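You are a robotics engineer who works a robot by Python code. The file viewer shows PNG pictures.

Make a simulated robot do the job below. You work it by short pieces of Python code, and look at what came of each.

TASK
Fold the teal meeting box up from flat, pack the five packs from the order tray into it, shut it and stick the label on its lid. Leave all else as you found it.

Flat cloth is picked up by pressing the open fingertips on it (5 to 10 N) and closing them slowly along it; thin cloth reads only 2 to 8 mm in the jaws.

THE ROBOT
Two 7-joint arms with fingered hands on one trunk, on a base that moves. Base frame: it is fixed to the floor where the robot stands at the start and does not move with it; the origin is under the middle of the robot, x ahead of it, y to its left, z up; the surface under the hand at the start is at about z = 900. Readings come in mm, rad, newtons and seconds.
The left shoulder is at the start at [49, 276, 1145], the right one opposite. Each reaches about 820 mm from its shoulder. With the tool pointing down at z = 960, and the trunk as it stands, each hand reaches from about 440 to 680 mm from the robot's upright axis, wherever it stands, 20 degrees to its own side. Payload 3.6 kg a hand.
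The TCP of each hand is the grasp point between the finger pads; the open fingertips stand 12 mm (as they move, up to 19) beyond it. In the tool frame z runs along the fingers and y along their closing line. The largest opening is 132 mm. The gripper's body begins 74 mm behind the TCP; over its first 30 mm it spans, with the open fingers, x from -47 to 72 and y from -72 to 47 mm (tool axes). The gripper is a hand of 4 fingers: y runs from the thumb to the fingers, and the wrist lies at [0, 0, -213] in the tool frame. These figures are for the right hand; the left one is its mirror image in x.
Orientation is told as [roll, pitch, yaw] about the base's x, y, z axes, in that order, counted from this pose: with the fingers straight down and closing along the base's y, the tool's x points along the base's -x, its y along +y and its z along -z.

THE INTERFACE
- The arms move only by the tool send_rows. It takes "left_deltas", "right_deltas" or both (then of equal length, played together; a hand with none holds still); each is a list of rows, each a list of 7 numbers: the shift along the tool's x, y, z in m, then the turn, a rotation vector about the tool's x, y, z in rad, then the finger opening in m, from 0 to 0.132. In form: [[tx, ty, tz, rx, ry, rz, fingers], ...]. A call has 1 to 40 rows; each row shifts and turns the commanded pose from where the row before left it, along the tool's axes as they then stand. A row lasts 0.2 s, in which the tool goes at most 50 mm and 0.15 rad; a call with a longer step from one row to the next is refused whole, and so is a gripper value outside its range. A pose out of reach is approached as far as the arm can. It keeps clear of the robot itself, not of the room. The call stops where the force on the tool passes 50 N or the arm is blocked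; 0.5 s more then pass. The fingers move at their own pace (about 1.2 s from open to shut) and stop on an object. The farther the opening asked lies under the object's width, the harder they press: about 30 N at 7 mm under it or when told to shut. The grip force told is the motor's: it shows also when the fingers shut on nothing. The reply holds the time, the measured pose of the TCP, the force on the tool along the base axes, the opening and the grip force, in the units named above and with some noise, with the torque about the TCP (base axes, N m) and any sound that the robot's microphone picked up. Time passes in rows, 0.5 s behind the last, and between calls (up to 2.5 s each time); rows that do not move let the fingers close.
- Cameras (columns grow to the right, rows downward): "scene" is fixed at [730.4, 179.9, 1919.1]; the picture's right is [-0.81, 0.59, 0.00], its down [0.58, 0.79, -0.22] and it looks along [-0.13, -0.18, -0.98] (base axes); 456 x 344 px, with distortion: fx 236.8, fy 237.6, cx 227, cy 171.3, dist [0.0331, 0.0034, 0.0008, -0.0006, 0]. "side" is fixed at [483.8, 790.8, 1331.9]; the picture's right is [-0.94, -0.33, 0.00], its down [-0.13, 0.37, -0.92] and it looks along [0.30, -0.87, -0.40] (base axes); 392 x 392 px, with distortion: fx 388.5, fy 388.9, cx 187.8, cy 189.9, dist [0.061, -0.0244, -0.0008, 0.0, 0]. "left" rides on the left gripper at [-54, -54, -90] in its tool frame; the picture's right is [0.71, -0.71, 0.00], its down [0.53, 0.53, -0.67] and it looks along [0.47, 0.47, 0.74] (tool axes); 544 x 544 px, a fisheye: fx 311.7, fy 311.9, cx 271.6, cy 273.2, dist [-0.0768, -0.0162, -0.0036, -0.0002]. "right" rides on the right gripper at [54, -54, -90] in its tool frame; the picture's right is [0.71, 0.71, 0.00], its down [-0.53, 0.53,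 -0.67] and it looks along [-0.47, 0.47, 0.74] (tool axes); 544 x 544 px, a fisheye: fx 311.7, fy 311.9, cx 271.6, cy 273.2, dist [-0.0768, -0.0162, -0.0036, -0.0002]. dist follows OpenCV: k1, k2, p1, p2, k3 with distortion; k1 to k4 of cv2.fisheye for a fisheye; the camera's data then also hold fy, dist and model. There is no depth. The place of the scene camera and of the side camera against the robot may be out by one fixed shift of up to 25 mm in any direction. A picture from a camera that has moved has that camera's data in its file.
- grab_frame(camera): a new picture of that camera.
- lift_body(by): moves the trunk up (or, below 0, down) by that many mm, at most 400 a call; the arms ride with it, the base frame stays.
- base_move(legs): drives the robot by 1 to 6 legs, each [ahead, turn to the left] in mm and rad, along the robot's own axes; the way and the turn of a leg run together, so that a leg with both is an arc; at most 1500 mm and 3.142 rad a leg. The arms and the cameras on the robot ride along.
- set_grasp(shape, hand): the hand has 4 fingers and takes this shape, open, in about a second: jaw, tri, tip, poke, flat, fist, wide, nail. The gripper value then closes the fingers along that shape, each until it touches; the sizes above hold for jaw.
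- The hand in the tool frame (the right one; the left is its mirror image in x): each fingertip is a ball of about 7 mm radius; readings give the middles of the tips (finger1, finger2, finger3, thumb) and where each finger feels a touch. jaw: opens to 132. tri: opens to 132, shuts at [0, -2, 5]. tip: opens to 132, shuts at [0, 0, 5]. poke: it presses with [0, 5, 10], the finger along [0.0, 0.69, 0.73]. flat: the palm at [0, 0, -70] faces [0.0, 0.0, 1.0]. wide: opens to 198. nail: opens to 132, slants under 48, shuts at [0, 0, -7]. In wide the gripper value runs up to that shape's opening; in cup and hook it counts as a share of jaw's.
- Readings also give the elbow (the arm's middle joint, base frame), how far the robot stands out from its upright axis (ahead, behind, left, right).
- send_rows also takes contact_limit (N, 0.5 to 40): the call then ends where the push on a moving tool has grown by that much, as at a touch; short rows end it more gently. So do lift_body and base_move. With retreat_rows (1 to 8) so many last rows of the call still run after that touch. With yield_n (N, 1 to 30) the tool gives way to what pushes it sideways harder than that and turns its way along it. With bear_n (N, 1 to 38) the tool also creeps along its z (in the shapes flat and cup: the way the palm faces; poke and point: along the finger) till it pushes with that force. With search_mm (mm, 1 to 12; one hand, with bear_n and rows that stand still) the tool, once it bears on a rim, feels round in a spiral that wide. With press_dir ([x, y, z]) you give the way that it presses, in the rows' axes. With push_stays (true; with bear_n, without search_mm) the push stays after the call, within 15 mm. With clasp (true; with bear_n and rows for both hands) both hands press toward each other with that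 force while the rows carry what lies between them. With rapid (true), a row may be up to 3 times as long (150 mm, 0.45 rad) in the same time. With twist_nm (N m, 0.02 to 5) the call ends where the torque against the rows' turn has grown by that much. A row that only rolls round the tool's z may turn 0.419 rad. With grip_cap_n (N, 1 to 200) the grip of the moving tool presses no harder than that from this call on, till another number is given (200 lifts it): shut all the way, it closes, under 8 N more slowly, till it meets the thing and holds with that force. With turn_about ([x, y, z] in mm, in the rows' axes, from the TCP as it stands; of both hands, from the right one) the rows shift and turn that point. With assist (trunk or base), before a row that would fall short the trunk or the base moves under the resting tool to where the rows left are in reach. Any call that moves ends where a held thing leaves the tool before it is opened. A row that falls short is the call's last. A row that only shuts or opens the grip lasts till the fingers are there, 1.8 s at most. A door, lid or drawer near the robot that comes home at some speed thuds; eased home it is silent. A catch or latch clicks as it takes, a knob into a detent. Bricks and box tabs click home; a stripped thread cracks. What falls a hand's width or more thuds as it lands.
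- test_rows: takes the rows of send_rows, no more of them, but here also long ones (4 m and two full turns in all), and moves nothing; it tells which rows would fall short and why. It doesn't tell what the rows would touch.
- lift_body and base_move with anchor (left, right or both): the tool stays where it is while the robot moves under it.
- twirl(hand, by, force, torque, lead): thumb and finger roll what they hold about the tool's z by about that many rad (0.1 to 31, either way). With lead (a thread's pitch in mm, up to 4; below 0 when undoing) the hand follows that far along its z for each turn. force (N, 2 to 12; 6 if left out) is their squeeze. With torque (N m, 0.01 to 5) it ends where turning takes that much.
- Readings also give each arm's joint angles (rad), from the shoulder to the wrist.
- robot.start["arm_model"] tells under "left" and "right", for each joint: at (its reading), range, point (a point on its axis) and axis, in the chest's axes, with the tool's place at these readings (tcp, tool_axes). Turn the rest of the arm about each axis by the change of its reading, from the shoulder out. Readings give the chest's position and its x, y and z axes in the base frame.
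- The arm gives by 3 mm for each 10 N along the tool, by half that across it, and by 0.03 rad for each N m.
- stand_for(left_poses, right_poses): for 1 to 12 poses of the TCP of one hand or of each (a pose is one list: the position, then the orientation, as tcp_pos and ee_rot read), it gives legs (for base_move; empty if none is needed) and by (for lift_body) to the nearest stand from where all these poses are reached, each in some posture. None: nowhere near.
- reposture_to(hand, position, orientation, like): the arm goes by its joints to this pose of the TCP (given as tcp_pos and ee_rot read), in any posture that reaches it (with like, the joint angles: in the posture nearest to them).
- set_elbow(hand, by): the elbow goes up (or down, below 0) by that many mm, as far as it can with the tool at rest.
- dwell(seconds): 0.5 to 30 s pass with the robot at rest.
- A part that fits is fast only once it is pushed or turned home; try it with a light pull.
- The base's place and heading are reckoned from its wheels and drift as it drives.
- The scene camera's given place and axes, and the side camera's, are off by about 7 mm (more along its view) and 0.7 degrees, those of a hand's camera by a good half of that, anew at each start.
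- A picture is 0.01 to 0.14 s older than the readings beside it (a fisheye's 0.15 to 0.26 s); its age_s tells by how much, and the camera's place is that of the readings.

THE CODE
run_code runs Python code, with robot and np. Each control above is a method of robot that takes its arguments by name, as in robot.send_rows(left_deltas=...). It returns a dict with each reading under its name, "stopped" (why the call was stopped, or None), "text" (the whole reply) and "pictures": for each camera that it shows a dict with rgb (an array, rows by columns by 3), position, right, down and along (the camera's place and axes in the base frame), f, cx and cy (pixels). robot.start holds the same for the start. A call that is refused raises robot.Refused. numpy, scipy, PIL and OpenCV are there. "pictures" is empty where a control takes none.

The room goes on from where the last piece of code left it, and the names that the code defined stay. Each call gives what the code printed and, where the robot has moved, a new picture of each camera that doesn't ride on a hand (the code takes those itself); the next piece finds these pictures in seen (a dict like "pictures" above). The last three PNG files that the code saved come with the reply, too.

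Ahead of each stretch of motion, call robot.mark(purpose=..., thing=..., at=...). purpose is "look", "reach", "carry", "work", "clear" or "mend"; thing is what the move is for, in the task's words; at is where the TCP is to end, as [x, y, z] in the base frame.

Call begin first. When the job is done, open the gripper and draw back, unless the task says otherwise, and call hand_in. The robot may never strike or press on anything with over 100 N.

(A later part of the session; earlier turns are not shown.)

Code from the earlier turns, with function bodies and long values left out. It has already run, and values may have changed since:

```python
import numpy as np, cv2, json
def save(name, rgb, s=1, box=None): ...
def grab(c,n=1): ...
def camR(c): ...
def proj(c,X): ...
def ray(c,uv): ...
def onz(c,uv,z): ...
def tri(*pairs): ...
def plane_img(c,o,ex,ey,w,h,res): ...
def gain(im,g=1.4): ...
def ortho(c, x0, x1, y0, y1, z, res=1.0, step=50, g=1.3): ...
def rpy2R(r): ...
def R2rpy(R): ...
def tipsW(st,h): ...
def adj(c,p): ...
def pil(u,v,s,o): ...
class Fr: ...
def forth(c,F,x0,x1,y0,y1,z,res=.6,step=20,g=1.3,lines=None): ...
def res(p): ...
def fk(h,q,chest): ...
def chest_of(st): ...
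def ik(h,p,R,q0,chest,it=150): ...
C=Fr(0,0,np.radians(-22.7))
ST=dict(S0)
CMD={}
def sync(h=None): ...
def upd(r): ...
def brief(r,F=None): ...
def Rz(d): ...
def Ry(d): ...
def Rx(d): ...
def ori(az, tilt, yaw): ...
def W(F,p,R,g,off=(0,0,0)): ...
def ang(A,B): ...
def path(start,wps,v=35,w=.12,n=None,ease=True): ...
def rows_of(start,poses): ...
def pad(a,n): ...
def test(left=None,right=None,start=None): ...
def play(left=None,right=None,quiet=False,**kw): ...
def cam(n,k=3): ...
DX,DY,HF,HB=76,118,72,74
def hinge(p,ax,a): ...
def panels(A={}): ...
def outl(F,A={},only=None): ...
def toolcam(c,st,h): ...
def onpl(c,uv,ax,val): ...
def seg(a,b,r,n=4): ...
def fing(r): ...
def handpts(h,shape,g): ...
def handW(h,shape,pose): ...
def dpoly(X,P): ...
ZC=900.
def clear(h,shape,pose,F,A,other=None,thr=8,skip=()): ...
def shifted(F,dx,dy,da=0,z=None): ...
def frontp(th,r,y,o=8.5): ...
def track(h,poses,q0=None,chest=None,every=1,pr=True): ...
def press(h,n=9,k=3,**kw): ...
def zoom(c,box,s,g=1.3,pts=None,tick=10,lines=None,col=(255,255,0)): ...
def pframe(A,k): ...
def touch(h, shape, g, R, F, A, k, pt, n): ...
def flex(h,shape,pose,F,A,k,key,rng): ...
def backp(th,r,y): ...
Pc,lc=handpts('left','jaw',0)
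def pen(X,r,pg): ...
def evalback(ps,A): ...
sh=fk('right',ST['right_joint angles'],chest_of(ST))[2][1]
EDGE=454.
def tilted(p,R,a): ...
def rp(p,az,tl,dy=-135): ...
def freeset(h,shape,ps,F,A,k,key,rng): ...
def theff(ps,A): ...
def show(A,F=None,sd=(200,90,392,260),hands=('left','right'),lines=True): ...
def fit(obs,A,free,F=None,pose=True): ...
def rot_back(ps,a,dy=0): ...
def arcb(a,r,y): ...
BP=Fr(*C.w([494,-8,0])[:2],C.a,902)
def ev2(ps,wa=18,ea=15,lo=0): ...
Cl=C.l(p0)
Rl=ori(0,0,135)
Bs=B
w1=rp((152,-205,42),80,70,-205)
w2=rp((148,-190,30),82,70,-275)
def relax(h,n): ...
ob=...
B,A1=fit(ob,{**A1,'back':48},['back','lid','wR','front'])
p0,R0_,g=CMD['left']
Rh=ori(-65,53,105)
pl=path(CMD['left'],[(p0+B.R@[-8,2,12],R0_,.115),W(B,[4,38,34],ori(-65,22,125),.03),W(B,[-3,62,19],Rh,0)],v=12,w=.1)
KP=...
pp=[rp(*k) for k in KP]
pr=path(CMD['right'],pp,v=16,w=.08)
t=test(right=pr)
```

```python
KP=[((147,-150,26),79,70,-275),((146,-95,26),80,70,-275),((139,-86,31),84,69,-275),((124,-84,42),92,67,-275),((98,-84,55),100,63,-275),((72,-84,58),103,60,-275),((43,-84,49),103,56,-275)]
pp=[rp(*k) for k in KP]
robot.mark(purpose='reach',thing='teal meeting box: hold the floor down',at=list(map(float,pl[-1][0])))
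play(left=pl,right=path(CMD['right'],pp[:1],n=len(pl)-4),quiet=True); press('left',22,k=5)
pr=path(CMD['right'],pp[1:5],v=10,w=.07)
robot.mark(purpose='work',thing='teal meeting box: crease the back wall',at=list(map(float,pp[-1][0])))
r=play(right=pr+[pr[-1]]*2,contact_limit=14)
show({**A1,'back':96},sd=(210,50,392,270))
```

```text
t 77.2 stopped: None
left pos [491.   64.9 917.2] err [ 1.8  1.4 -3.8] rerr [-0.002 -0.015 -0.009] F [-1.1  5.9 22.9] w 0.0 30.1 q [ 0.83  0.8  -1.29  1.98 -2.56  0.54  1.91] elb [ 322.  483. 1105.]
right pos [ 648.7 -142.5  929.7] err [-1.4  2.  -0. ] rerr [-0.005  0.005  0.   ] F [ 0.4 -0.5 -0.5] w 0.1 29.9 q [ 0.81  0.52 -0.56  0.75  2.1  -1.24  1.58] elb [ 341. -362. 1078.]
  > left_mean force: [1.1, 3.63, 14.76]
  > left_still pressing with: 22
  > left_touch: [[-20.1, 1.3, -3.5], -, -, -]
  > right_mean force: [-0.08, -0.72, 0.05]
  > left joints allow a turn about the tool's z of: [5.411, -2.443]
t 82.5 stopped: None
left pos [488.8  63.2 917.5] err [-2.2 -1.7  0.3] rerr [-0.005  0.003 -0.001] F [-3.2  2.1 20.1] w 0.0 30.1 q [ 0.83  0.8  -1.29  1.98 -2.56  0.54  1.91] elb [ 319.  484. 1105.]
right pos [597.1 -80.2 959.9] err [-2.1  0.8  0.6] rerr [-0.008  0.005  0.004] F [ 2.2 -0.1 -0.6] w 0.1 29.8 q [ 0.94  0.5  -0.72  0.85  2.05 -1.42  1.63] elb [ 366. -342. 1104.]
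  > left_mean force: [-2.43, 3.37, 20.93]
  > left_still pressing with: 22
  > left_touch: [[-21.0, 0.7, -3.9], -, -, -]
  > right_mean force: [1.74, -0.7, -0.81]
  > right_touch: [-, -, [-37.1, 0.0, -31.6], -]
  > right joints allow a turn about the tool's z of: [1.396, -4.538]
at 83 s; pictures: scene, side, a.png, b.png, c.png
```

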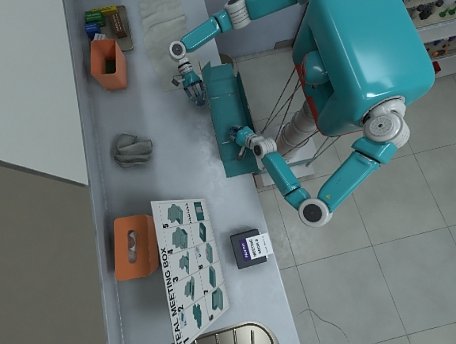

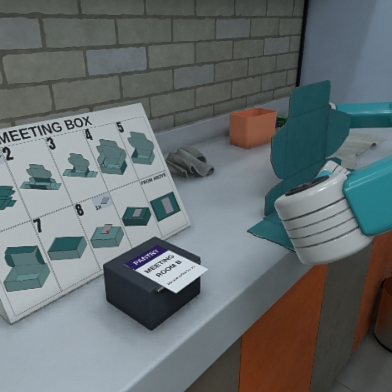

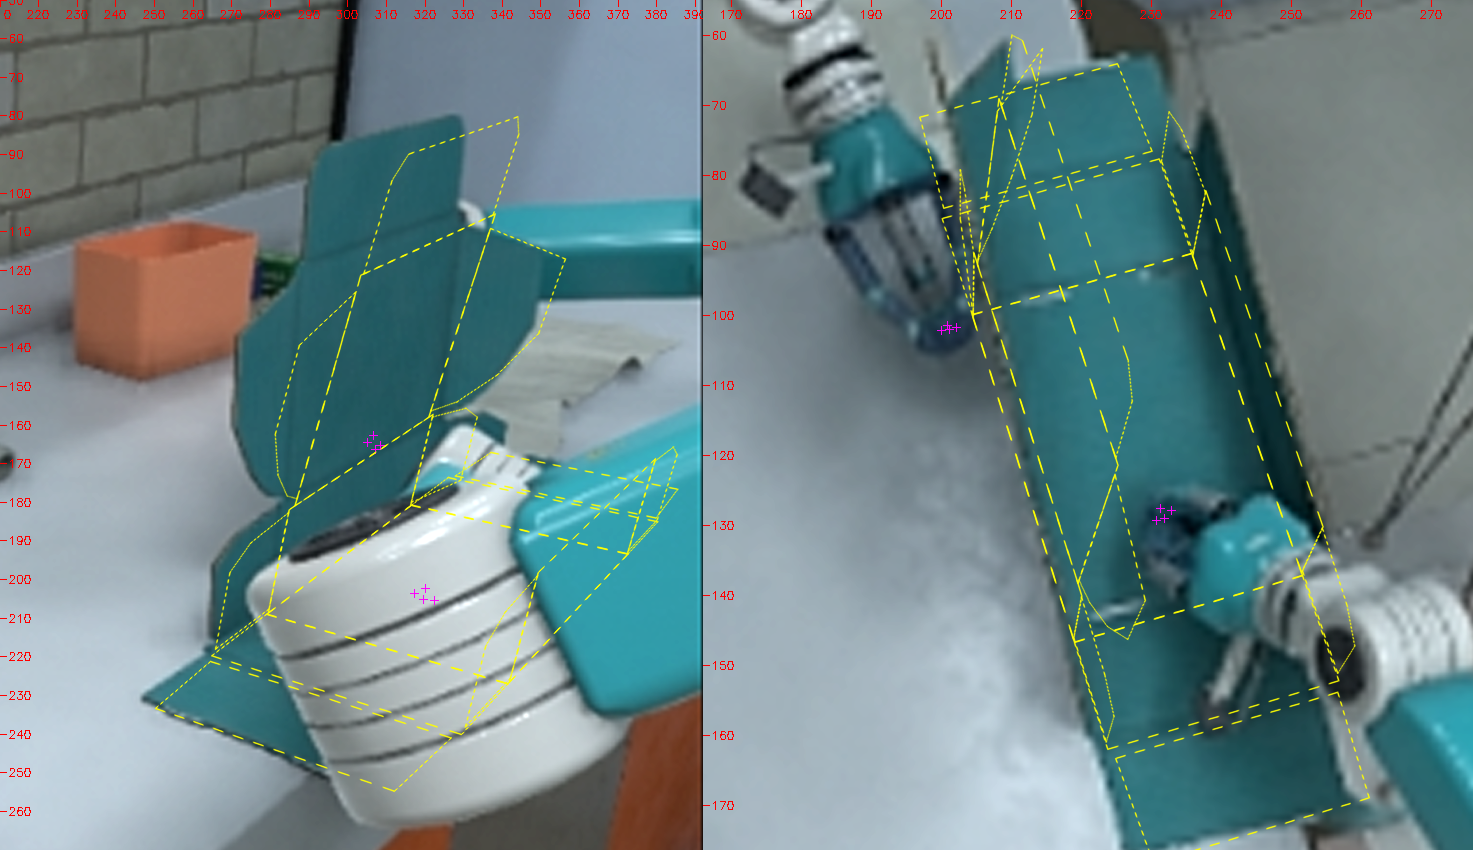

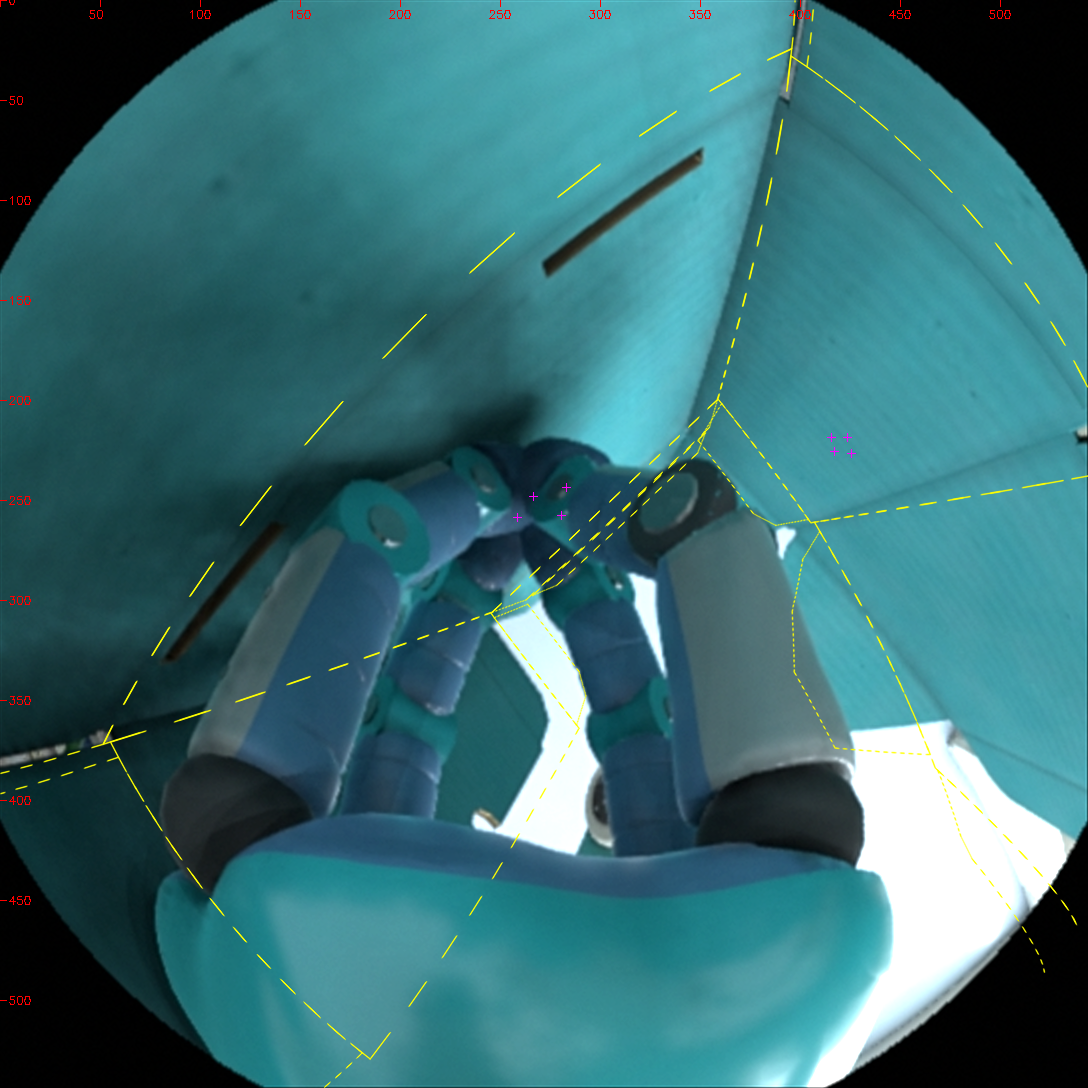

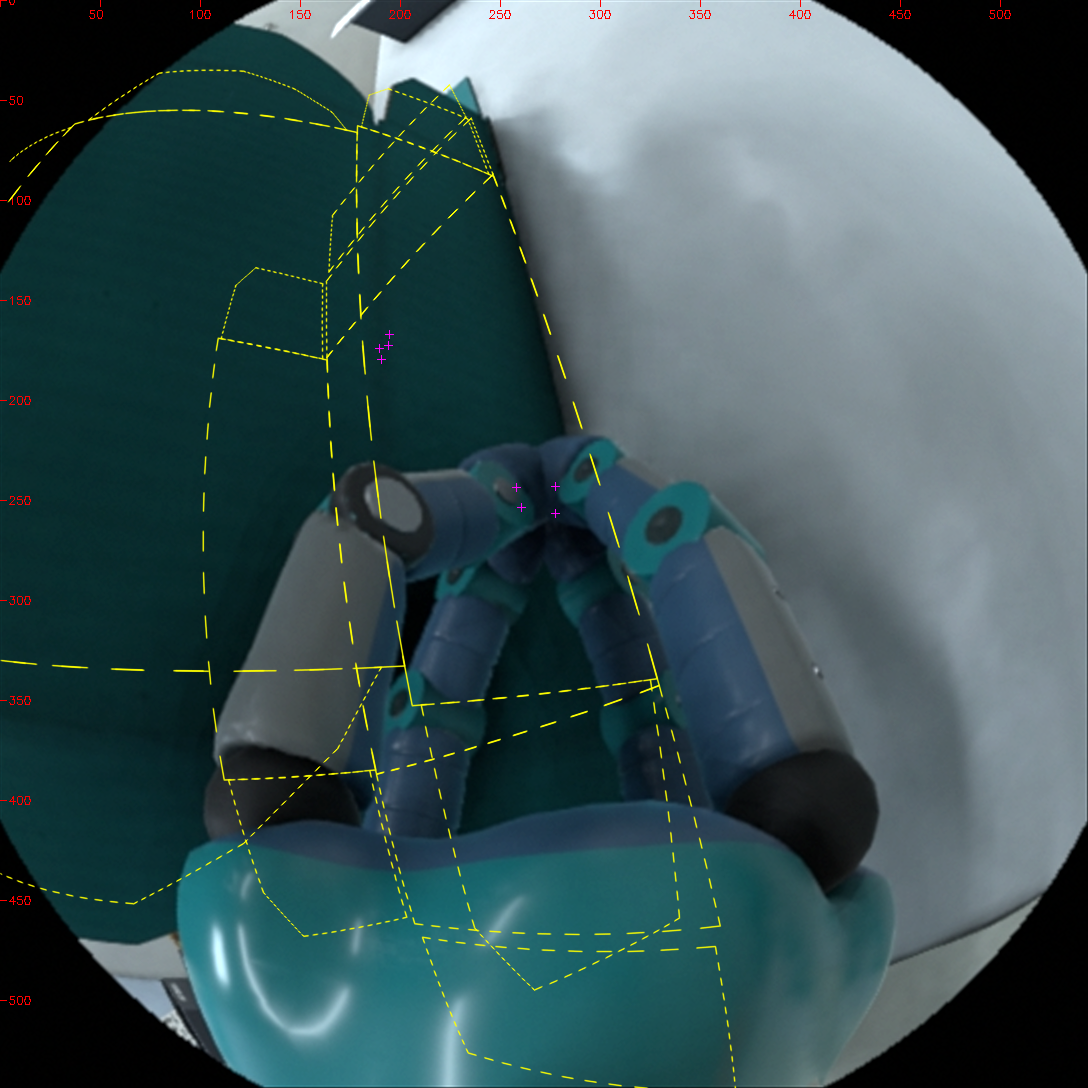

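```python
ob=[('d',141,699,'inL',2),('d',238,336,'wL',4),('d',236,418,'wL',3),('d',302,262,'lid',2),('d',463,212,'lid',1),('d',536,236,'wR',4),
('s',1157,54,'inR',3),('s',1208,108,'efR',2),('s',1075,618,'floor',2),('s',1200,255,'floor',0),('s',990,320,'floor',1),
('l',786,98,'floor',2),('l',103,738,'floor',3),('l',1078,436,'lid',3),('l',950,722,'lid',1),('r',467,77,'inL',2),('r',505,185,'floor',2)]
B,A1=fit(ob,{**A1,'back':88},['back','lid','wR','front'])
print(B.l(tipsW(ST,'left')).mean(0), B.l(C.w([[EDGE,-200,ZC],[EDGE,0,ZC],[EDGE,200,ZC]])))
cur=(np.array(ST['right_tcp_pos']),rpy2R(ST['right_ee_rot']),0.)
z=B.R.T@cur[1][:,2]; print(B.l(cur[0]+5*cur[1][:,2]),np.degrees(np.arctan2(z[1],z[0])),np.degrees(np.arccos(-z[2])),ev2(cur,wa=A1['wR']))
KP=[((100,-50,57),109,62,-275),((84,-25,58),112,61,-275),((64,-10,57),113,59,-275),((42,-8,49),113,57,-275)]
pp=[rp(*k) for k in KP]
pr=path(CMD['right'],pp,v=12,w=.08)
for ps in pr: print(B.l(ps[0]).round(),'sw %.0f'%np.linalg.norm(ps[0]-213*ps[1][:,2]-sh),ev2(ps,wa=35,lo=46))
t=test(right=pr)
```

```text
shift [-6.6 -4.9 -4.5] {'back': 88.2, 'lid': -0.1, 'wR': 29.1, 'front': 80.4} C [489.3  -3.5 902. ] -1.3
res [[1.1, -2.4], [1.1, -4.4], [0.1, -0.6], [-0.6, -1.9], [0.1, -4.5], [0.1, -0.4], [-0.5, 0.2], [-0.1, -1.7], [-4.1, 3.6], [6.7, -3.0], [0.4, -12.2], [1.4, -2.3], [0.2, -0.2], [1.8, 0.3], [6.6, 4.8], [-1.4, -0.6], [-2.3, -1.4]]
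[ 0.393 62.609 12.669] [[ -30.896 -197.241   -2.   ]
 [ -35.377    2.709   -2.   ]
 [ -39.859  202.659   -2.   ]]
[108.341 -69.962  55.6  ] 104.87609908066554 62.61476723950655 (85, 'lid', 'f2', 6, [75.0, -105.0, -8.0], 'ear', '.........', {})
[109. -70.  58.] sw 579 (85, 'lid', 'f2', 6, [75.0, -101.0, -8.0], 'ear', '.........', {})
[104. -59.  59.] sw 580 (88, 'lid', 'f2', 6, [75.0, -92.0, -8.0], 'ear', '.........', {})
[ 99. -49.  60.] sw 580 (92, 'lid', 'f2', 6, [75.0, -82.0, -9.0], 'ear', '.........', {})
[ 93. -39.  60.] sw 578 (95, 'lid', 'f2', 6, [76.0, -72.0, -8.0], 'ear', '.........', {})
[ 86. -30.  60.] sw 574 (100, 'lid', 'f2', 6, [77.0, -63.0, -9.0], 'ear', '.........', {})
[ 78. -22.  60.] sw 568 (106, 'lid', 'f2', 6, [77.0, -55.0, -9.0], 'ear', '.........', {})
[ 69. -15.  60.] sw 560 (112, 'back', 'tip2', 12, [59.0, -14.0, -7.0], 'ear', '.........', {})
[ 58. -12.  58.] sw 550 (122, 'back', 'tip2', 12, [61.0, -10.0, -7.0], 'ear', '.........', {})
[ 47. -11.  53.] sw 540 (133, 'back', 'tip2', 12, [63.0, -10.0, -8.0], 'ear', '.........', {})
[ 44. -12.  52.] sw 536 (136, 'back', 'tip2', 12, [64.0, -10.0, -7.0], 'ear', '.........', {})
TEST 10 every row is in reach
right fingertips at the last pose, as now bent (base frame): [[489.0, -216.0, 949.0], [484.0, -217.0, 945.0], [480.0, -214.0, 949.0], [485.0, -214.0, 955.0]]
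at 83 s; pictures: scene, side
```

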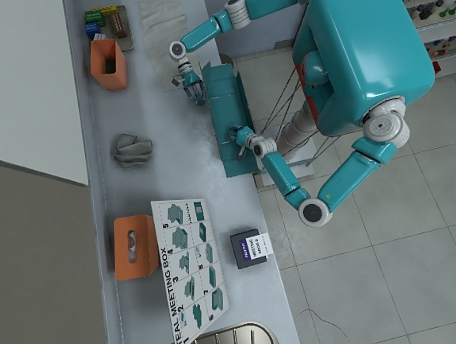

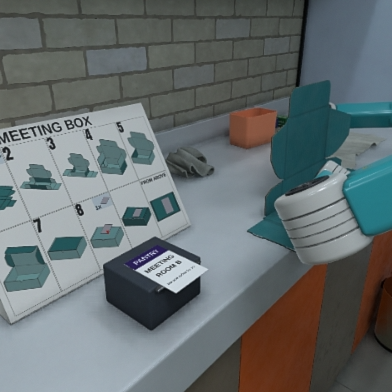

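```python
KP=[((101,-45,56),109,62,-275),((86,-15,57),113,61,-275),((66,3,56),115,59,-275),((42,6,48),115,57,-275)]
pp=[rp(*k) for k in KP]
pr=path(CMD['right'],pp,v=10,w=.08)
r=play(right=pr+[pr[-1]]*2,contact_limit=15)
show({**A1,'back':133,'lid':-8},sd=(210,50,392,270))
```

```text
t 87.7 stopped: None
left pos [487.   61.5 916.9] err [-4.  -3.4 -0.3] rerr [-0.004  0.002  0.002] F [-6.3  1.1 21.2] w 0.0 30.1 q [ 0.82  0.8  -1.29  1.98 -2.57  0.54  1.91] elb [ 319.  482. 1105.]
right pos [534.6  -2.4 953.9] err [ 1.5 -0.1  1.2] rerr [-0.005 -0.    -0.002] F [ 7.5 -3.1  3. ] w 0.1 29.6 q [ 0.94  0.45 -0.85  1.12  1.95 -1.34  1.78] elb [ 366. -324. 1100.]
  > left_mean force: [-4.5, 3.48, 20.48]
  > left_still pressing with: 22
  > left_touch: [[-21.1, 1.4, -4.1], -, -, -]
  > right_mean force: [6.18, -4.74, 3.99]
  > right joints allow a turn about the tool's z of: [1.222, -4.712]
at 88 s; pictures: scene, side, a.png, b.png, c.png
```

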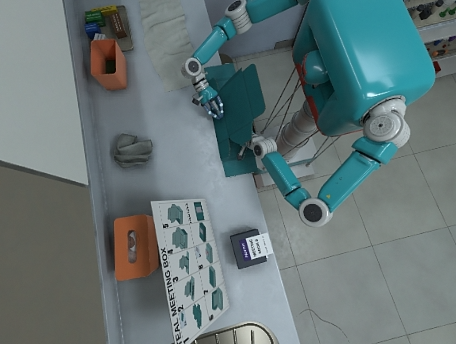

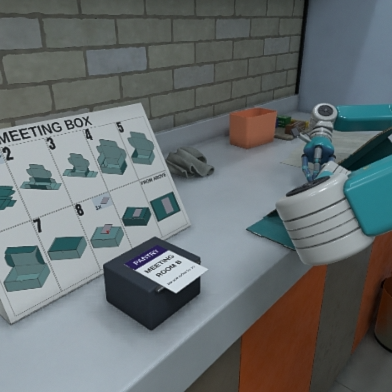

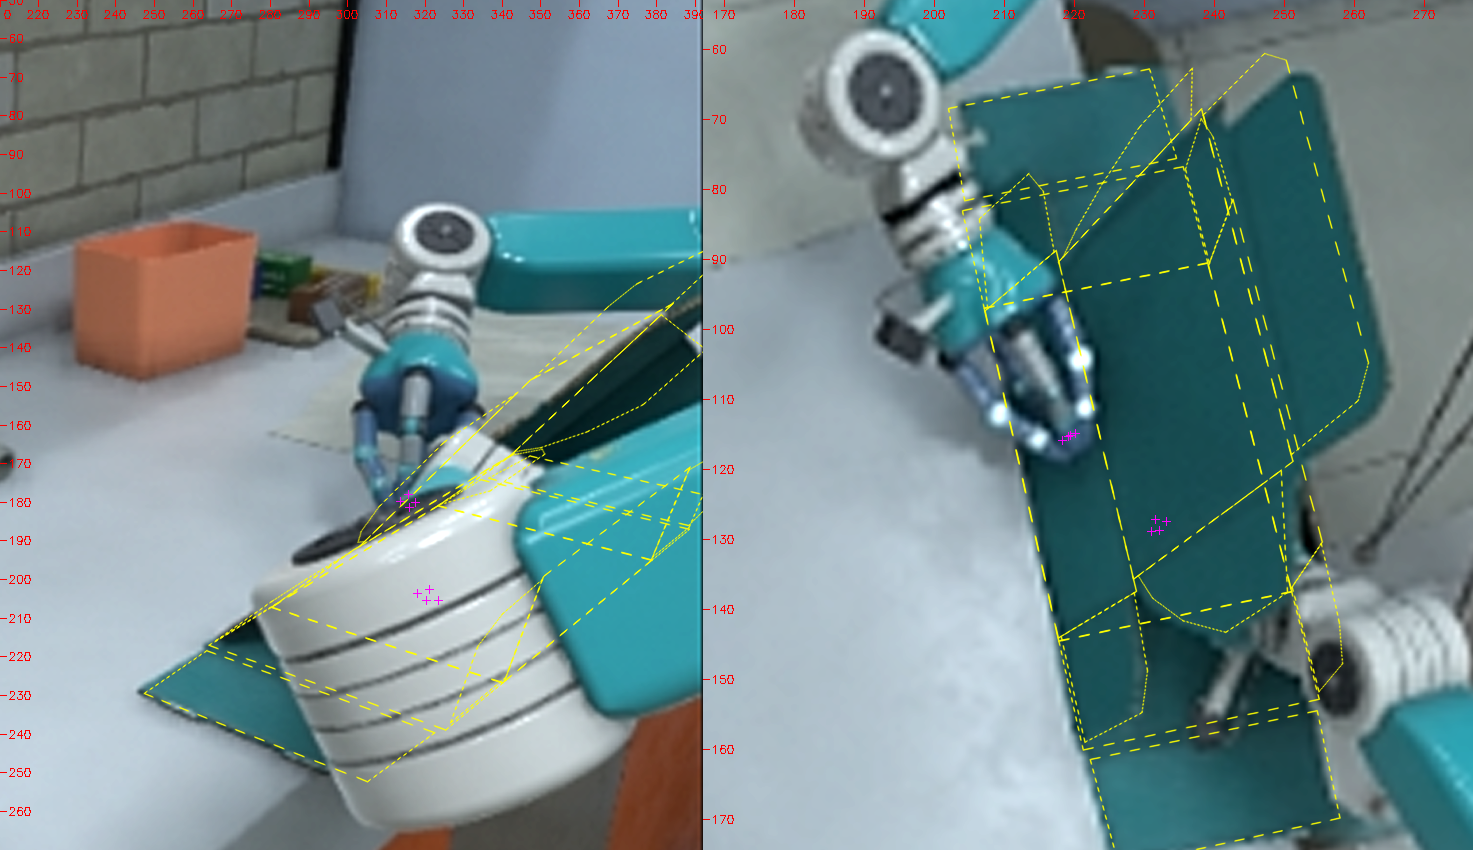

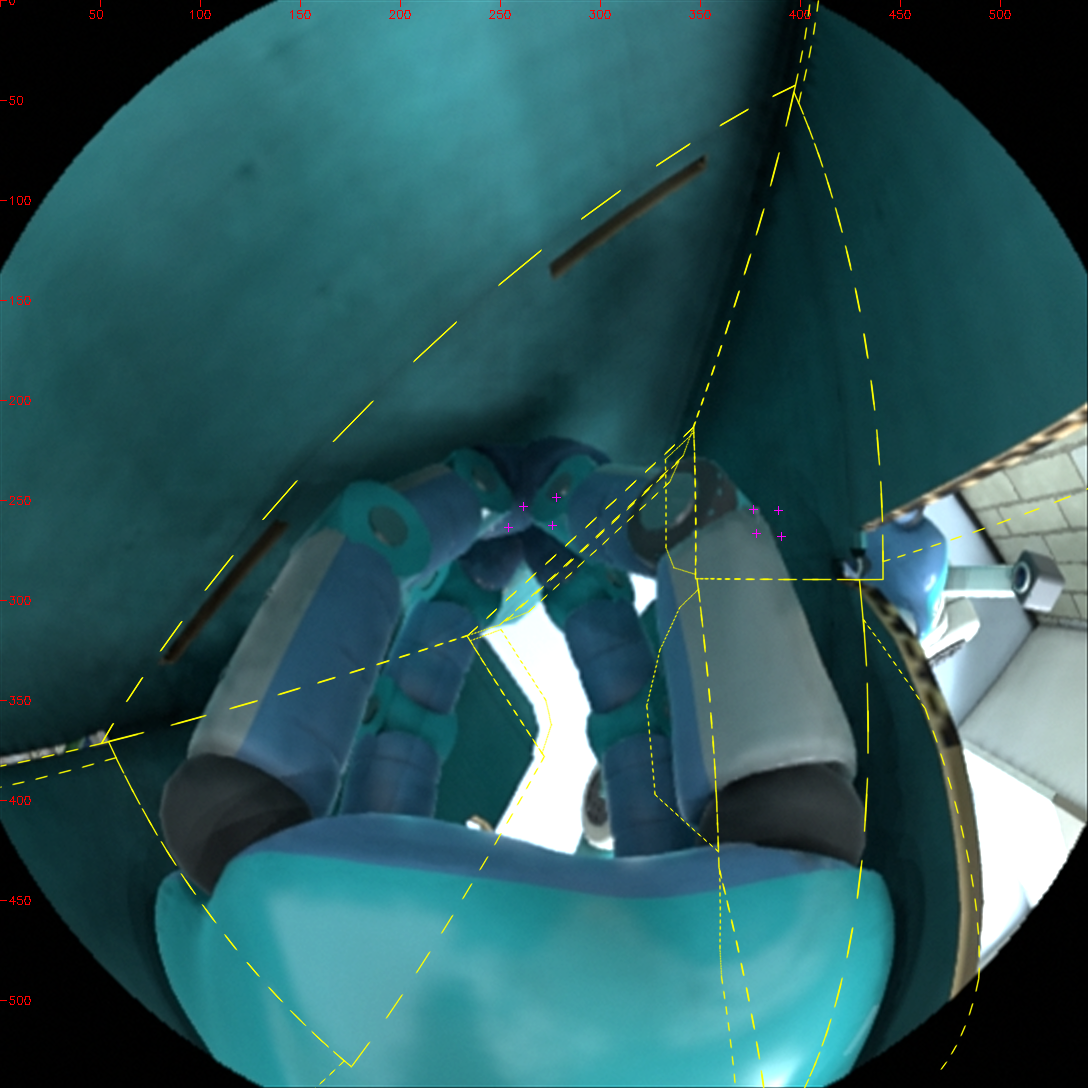

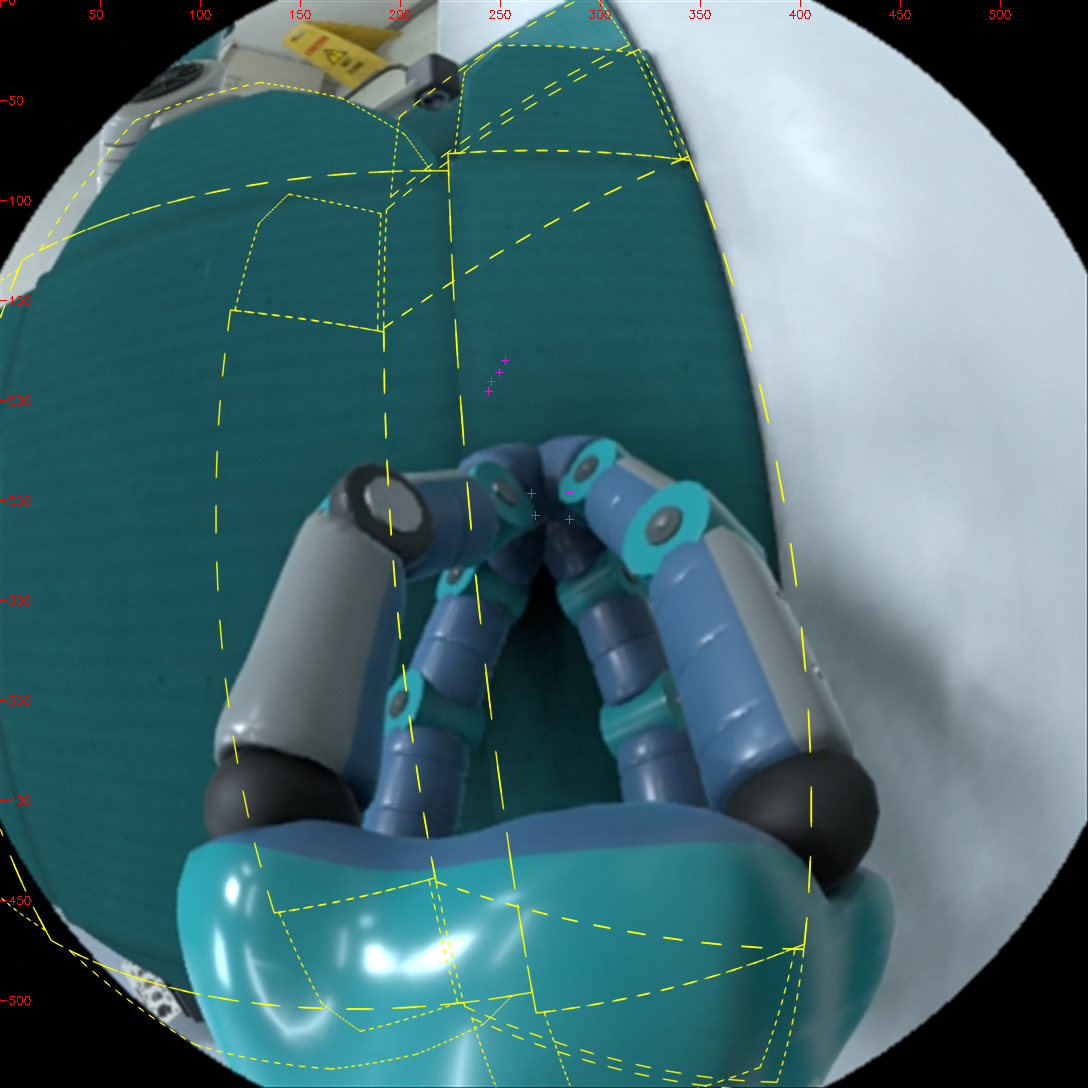

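```python
pr=path(CMD['right'],[rp((38,6,43),115,57,-275)],v=3,ease=False)
r=play(right=pr+[pr[-1]],contact_limit=8)
pp=[rp((66,0,58),114,58,-275),rp((96,-40,55),108,60,-275),rp((118,-135,36),98,60,-265)]
pr=path(CMD['right'],pp,v=18,w=.08)
robot.mark(purpose='clear',thing='teal meeting box: back wall',at=list(map(float,pr[-1][0])))
r=play(right=pr)
show({**A1,'back':92,'lid':0},sd=(210,50,392,270))
```

```text
t 88.7 stopped: None
left pos [486.9  61.7 916.8] err [-4.1 -3.2 -0.4] rerr [-0.006  0.001  0.002] F [-5.1  1.6 19.1] w 0.0 30.1 q [ 0.82  0.8  -1.29  1.98 -2.57  0.53  1.91] elb [ 320.  483. 1107.]
right pos [532.   -2.7 952.7] err [ 2.8 -0.5  5. ] rerr [-0.    -0.    -0.003] F [11.  -2.   8.9] w 0.1 29.6 q [ 0.93  0.45 -0.85  1.13  1.95 -1.33  1.78] elb [ 366. -328. 1097.]
  > left_still pressing with: 22
  > left_touch: [[-20.8, 0.4, -4.0], -, -, -]
  > right joints allow a turn about the tool's z of: [1.222, -4.712]
t 92.3 stopped: None
left pos [487.1  61.5 917. ] err [-3.9 -3.4 -0.2] rerr [-0.004  0.004  0.001] F [-3.2  0.5 20.8] w 0.0 29.6 q [ 0.83  0.8  -1.29  1.98 -2.56  0.54  1.91] elb [ 319.  483. 1104.]
right pos [ 604.2 -143.3  940.9] err [-0.5  2.1  0.4] rerr [-0.003  0.004  0.004] F [0.1 0.8 0.4] w 0.1 29.6 q [ 0.86  0.61 -0.7   0.9   2.04 -1.38  1.46] elb [ 346. -381. 1100.]
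  > left_still pressing with: 22
  > left_touch: [[-21.3, 0.6, -4.1], -, -, -]
  > right joints allow a turn about the tool's z of: [1.571, -4.363]
at 92 s; pictures: scene, side, a.png, b.png, c.png
```

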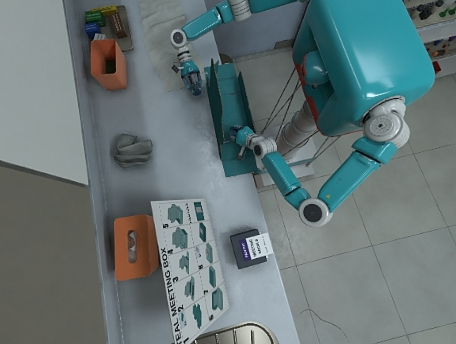

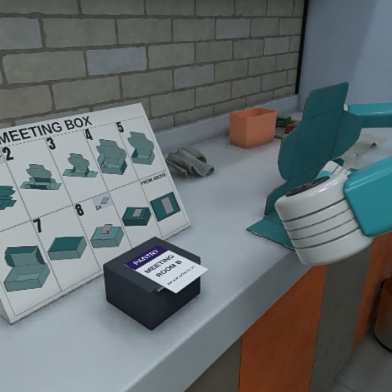

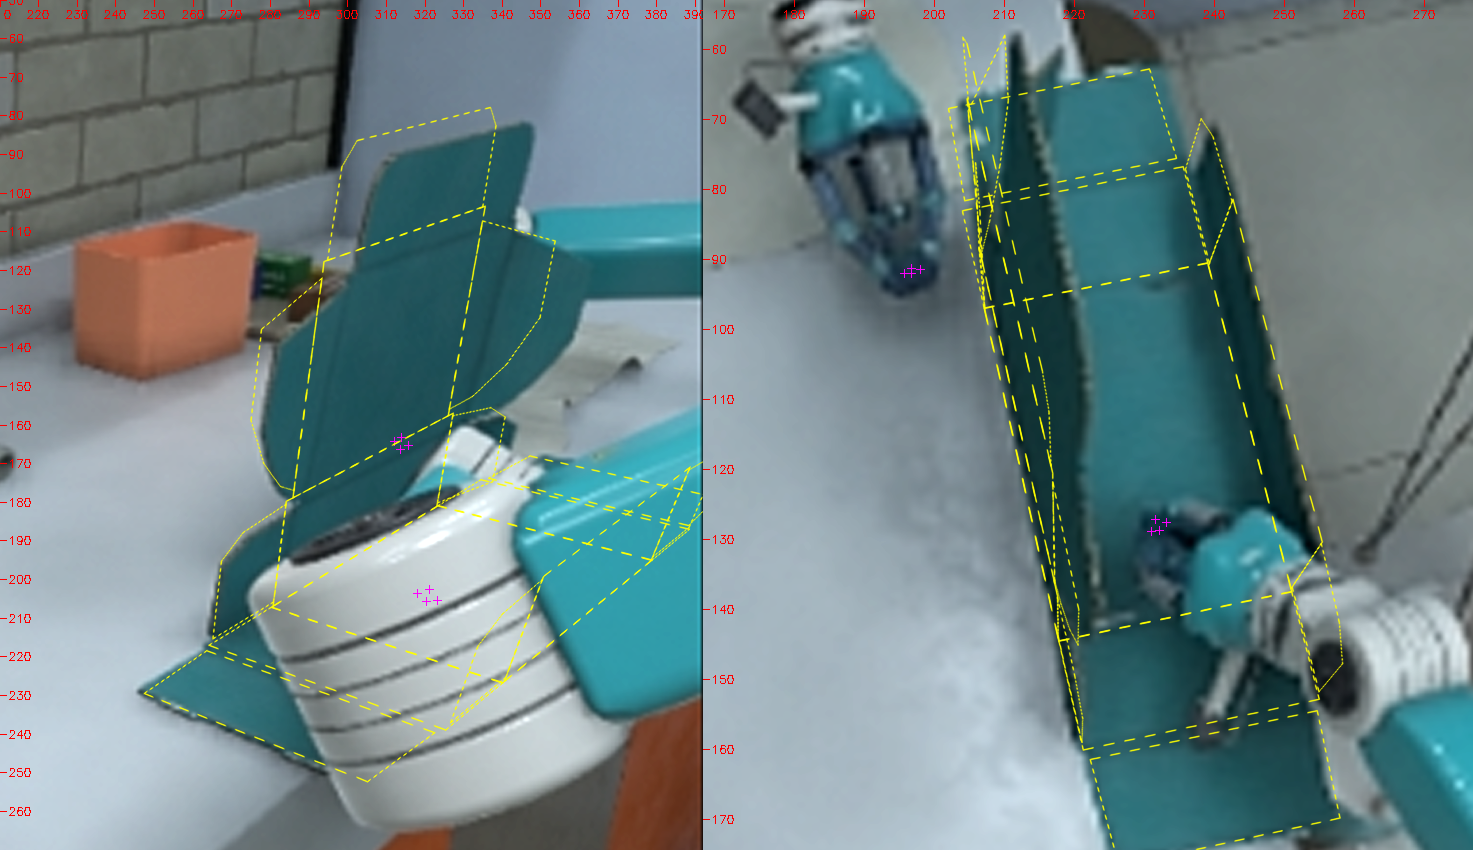

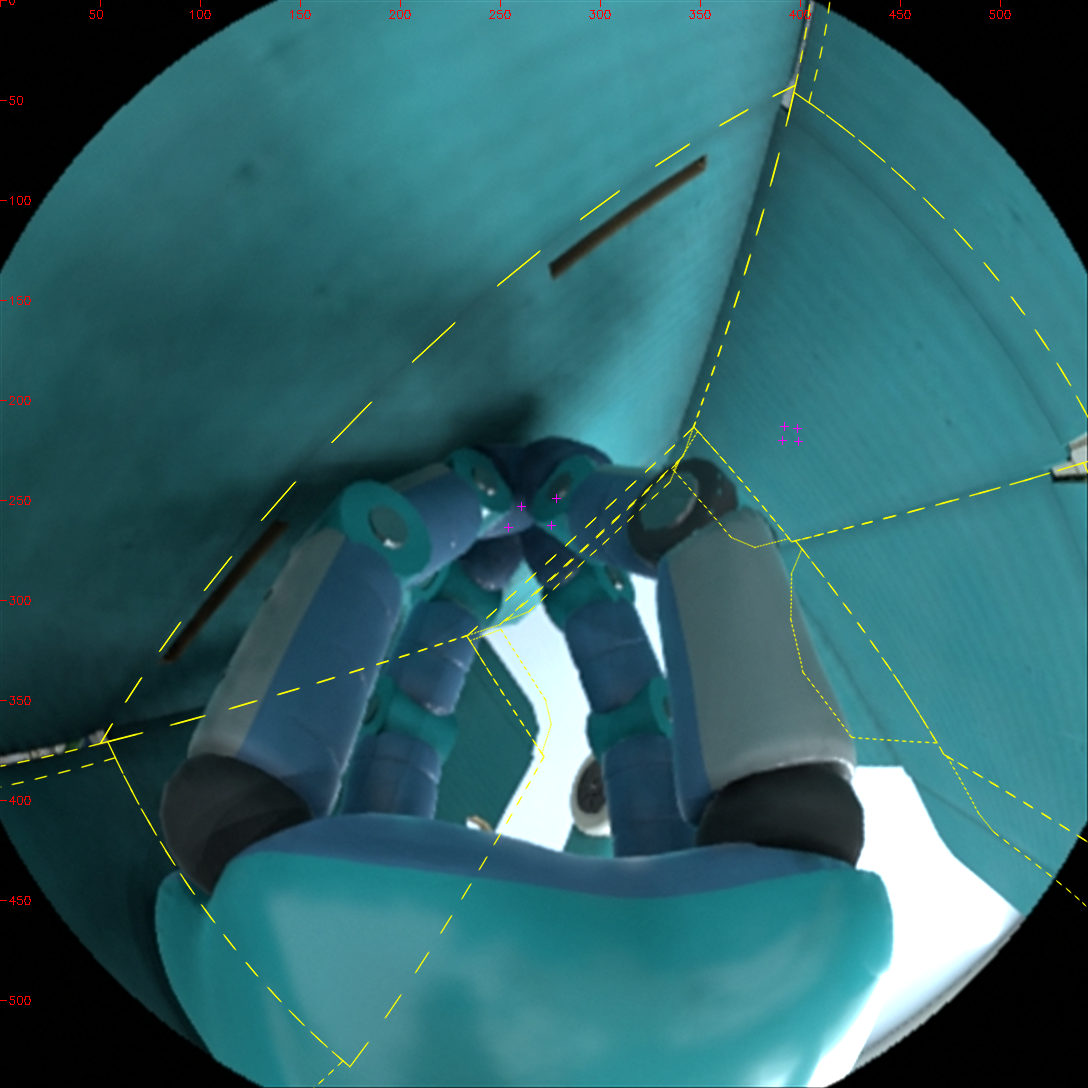

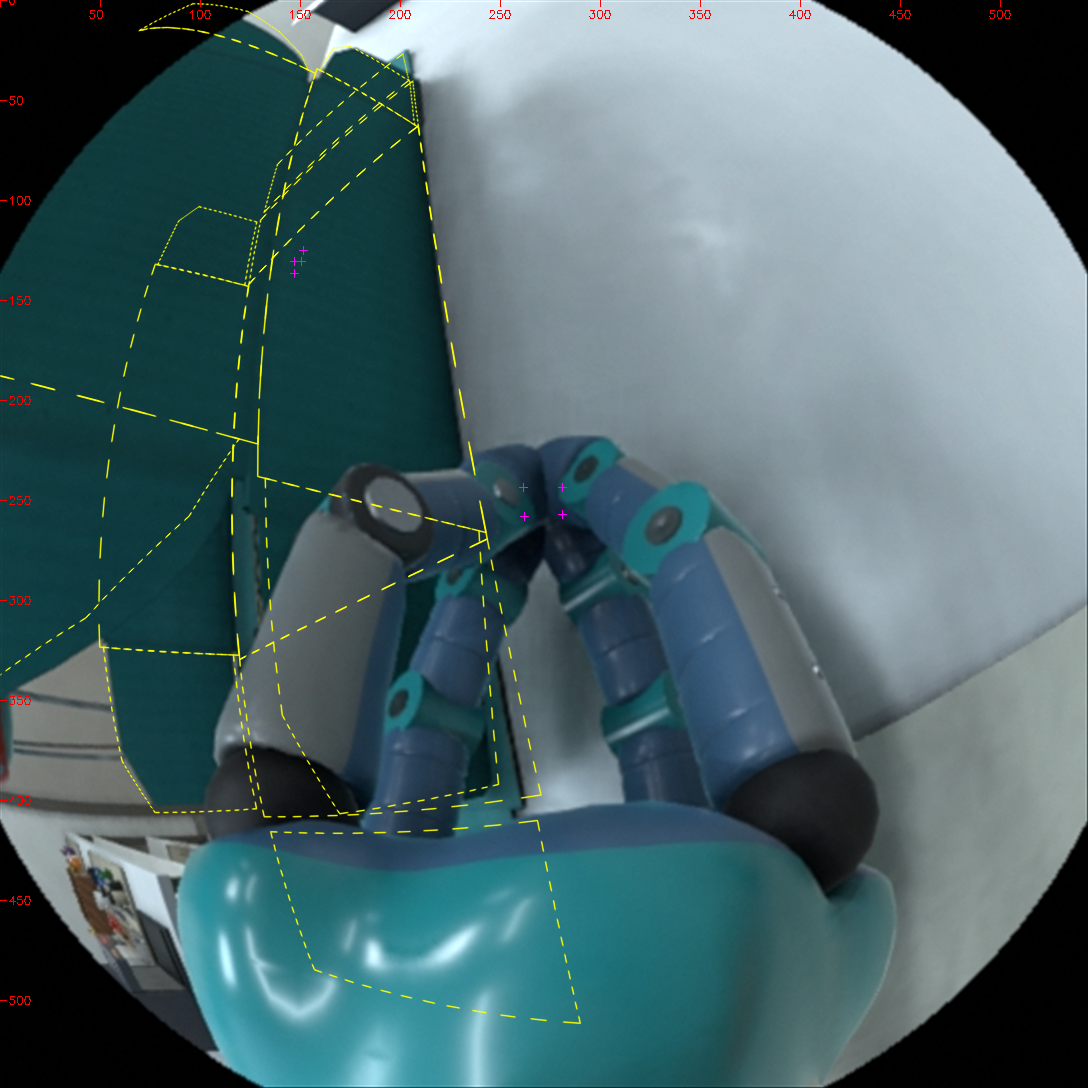

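```python
ob=[('d',137,689,'inL',2),('d',277,347,'wL',4),('d',262,430,'wL',3),('d',355,272,'lid',2),('d',590,262,'wR',4),('d',209,640,'ebL',1),
('s',1163,69,'inR',3),('s',958,100,'inR',2),('s',1214,120,'efR',2),('s',1060,47,'wR',4),
('l',786,102,'floor',2),('l',103,738,'floor',3),('l',1055,476,'lid',3),('l',903,768,'lid',1),('r',410,50,'inL',2),('r',315,80,'lid',3),('r',525,808,'outR',2)]
B,A1=fit(ob,{**A1,'back':95},['back','lid','wR','front','wL'])
A1['ebR']=8
Lh=W(B,[-8,45,17],ori(0,0,135),.1)
relax('left',21); p0,R0_,g=CMD['left']
pl=path(CMD['left'],[(p0+[0,0,18],R0_,0),W(B,[-6,52,34],ori(-65,20,125),.045),Lh],v=12,w=.1)
for ps in pl: print(clear('left','jaw',ps,B,A1,thr=6),end=' ')
def earp(e,k,r=58,z=24,o=14):
    t=np.radians(e); sx=1 if k[1]=='b' else -1; sy=1 if k[2]=='L' else -1
    return (sx*(75-r*np.sin(t)+o*np.cos(t)),sy*(116+r*np.cos(t)+o*np.sin(t)),z)
def everear(h,ps,A,k):
    P,l=handW(h,'jaw',ps); X=B.l(P[:,:3])
    for e in np.arange(150,-20,-1.):
        d=dpoly(X,panels({**A,k:e})[k])-P[:,3]-1.2
        if d.min()<0: return int(e),str(l[d.argmin()]),int(d.argmin()%13),X[d.argmin()].round().tolist(),clear(h,'jaw',ps,B,{**A,k:e},skip=(k,))
    return None,clear(h,'jaw',ps,B,A)
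pp=[rp((100,-172,26),102,64,-280)]+[rp(earp(e,'ebR'),az,65,-290) for e,az in((15,104),(40,100),(70,94),(95,88),(118,84))]
pr=path(CMD['right'],pp,v=12,w=.08)
print()
for ps in pr: print(B.l(ps[0]).round(),'sw %.0f'%np.linalg.norm(ps[0]-213*ps[1][:,2]-sh),everear('right',ps,A1,'ebR'))
t=test(left=pl,right=pr)
```

```text
shift [-1.  -0.9 -1.5] {'back': 94.6, 'lid': 3.8, 'wR': 39.2, 'front': 77.6, 'wL': -1.2} C [488.3  -4.4 902. ] -2.8
res [[0.4, -0.4], [2.1, -5.2], [0.0, -3.2], [-0.5, -1.8], [3.1, -2.7], [0.4, -2.1], [-1.2, -0.7], [0.4, 1.2], [-0.0, -0.8], [0.6, -3.0], [2.2, -1.7], [-0.5, -0.0], [3.0, -1.1], [4.4, 8.5], [-0.9, -0.0], [-1.3, -1.6], [-0.0, -0.3]]
{'floor': (-7, 'tip0'), 'front': (5, 'body'), 'efL': (1, 'body'), 'outL': (4, 'f0'), 'counter': (-4, 'tip0')} {'floor': (4, 'tip0'), 'efL': (4, 'body')} {} {} {} {} {} {} {} {} {} {} {'floor': (4, 'tip0'), 'lid': (6, 'wrist'), 'tuck': (3, 'wrist')} {'floor': (4, 'tip0'), 'lid': (3, 'wrist'), 'tuck': (1, 'wrist')} 
[ 122. -141.   37.] sw 572 (-17, 'f2', 4, [101.0, -186.0, 58.0], {})
[ 120. -152.   35.] sw 575 (-15, 'f2', 6, [99.0, -183.0, 48.0], {})
[ 115. -163.   32.] sw 577 (-15, 'f2', 7, [98.0, -188.0, 44.0], {})
[ 108. -171.   30.] sw 576 (-15, 'f2', 9, [99.0, -187.0, 38.0], {})
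[  98. -177.   28.] sw 572 (-9, 'tip2', 12, [91.0, -174.0, 27.0], {})
[  88. -180.   27.] sw 568 (1, 'tip2', 12, [80.0, -176.0, 26.0], {})
[  76. -180.   26.] sw 560 (12, 'tip2', 12, [68.0, -176.0, 26.0], {'inR': (8, 'f1')})
[  65. -179.   26.] sw 546 (23, 'tip2', 12, [57.0, -175.0, 26.0], {'inR': (7, 'f1')})
[  53. -176.   26.] sw 530 (34, 'tip2', 12, [46.0, -172.0, 26.0], {'inR': (7, 'f1')})
[  43. -170.   26.] sw 514 (45, 'tip2', 12, [36.0, -166.0, 26.0], {'inR': (7, 'f1')})
[  33. -163.   26.] sw 498 (55, 'tip2', 12, [26.0, -159.0, 26.0], {'inR': (7, 'f1')})
[  26. -154.   26.] sw 484 (66, 'tip2', 12, [19.0, -149.0, 26.0], {'outR': (7, 'f1'), 'inR': (8, 'f1')})
[  21. -144.   26.] sw 470 (76, 'tip2', 12, [15.0, -138.0, 26.0], {'outR': (7, 'f1')})
[  17. -133.   26.] sw 457 (88, 'tip3', 12, [20.0, -125.0, 30.0], {'outR': (7, 'f1')})
[  15. -121.   26.] sw 447 (100, 'tip3', 12, [17.0, -114.0, 30.0], {'outR': (7, 'f1')})
[  16. -110.   26.] sw 441 (112, 'tip3', 12, [19.0, -103.0, 30.0], {'outR': (7, 'f1')})
[  17. -106.   26.] sw 440 (116, 'tip3', 12, [20.0, -99.0, 30.0], {'outR': (7, 'f1')})
TEST 17 every row is in reach
left fingertips at the last pose, as now bent (base frame): [[464.0, -144.0, 913.0], [459.0, -149.0, 912.0], [466.0, -151.0, 912.0], [470.0, -145.0, 913.0]]
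right fingertips at the last pose, as now bent (base frame): [[424.0, -293.0, 924.0], [418.0, -290.0, 921.0], [417.0, -287.0, 927.0], [422.0, -291.0, 931.0]]
at 92 s; pictures: scene, side
```

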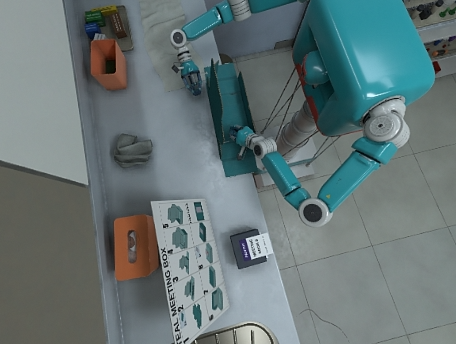

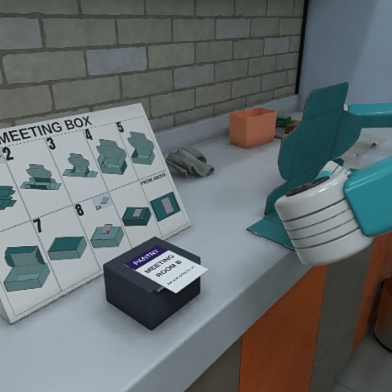

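```python
robot.mark(purpose='reach',thing='teal meeting box: hold the floor down',at=list(map(float,Lh[0])))
play(left=pl,right=path(CMD['right'],pp[:1],n=8),quiet=True); press('left',18,k=4)
pr=path(CMD['right'],pp[1:-1]+[rp(earp(121,'ebR'),84,65,-290)],v=12,w=.08)
robot.mark(purpose='work',thing='teal meeting box: fold the right back ear in',at=list(map(float,pr[-1][0])))
r=play(right=pr+[pr[-1]]*2,contact_limit=10)
show({**A1,'ebR':118,'back':92},sd=(210,50,392,270))
```

```text
t 97.3 stopped: None
left pos [485.9  43.4 915.3] err [ 3.4  2.4 -3.7] rerr [-0.005  0.002  0.006] F [-0.4  2.7 18.1] w 98.4 0.1 q [ 1.32  0.36 -1.41  1.5  -1.79  1.39  2.15] elb [ 413.  319. 1186.]
right pos [ 577.6 -184.5  930.6] err [-2.9  1.   0.4] rerr [-0.003  0.003  0.006] F [-0.3  0.3 -0.3] w 0.1 30.0 q [ 0.8   0.66 -0.68  0.86  2.12 -1.48  1.59] elb [ 332. -401. 1096.]
  > left_mean force: [0.43, 2.02, 12.58]
  > left_still pressing with: 18
  > left_touch: [[-60.3, -1.0, 12.4], [-0.5, 58.3, 12.2], [57.9, -1.0, 11.9], -]
  > right_mean force: [-0.06, 0.19, 0.13]
  > left joints allow a turn about the tool's z of: [5.061, -0.873]
t 104.5 stopped: None
left pos [484.5  42.6 914.5] err [-1.4 -0.8 -0.8] rerr [ 0.001  0.001 -0.   ] F [-0.9 -0.2 18.7] w 102.4 0.0 q [ 1.32  0.36 -1.41  1.51 -1.78  1.4   2.15] elb [ 412.  318. 1184.]
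right pos [ 500.2 -107.1  929.9] err [-0.8  0.7  1.8] rerr [-0.008  0.004  0.004] F [-0.5 -0.5 -0.3] w 0.1 30.2 q [ 0.46  0.84 -0.72  1.71  1.93 -0.79  2.29] elb [ 240. -465. 1058.]
  > left_mean force: [-0.28, 1.48, 17.34]
  > left_still pressing with: 18
  > left_touch: [[-61.4, -1.3, 11.8], [-0.4, 61.6, 11.9], [61.1, -0.4, 12.6], [-0.1, -62.5, 12.1]]
  > right_mean force: [-0.74, -0.49, 0.22]
  > right joints allow a turn about the tool's z of: [1.222, -5.236]
at 104 s; pictures: scene, side, a.png, b.png, c.png
```

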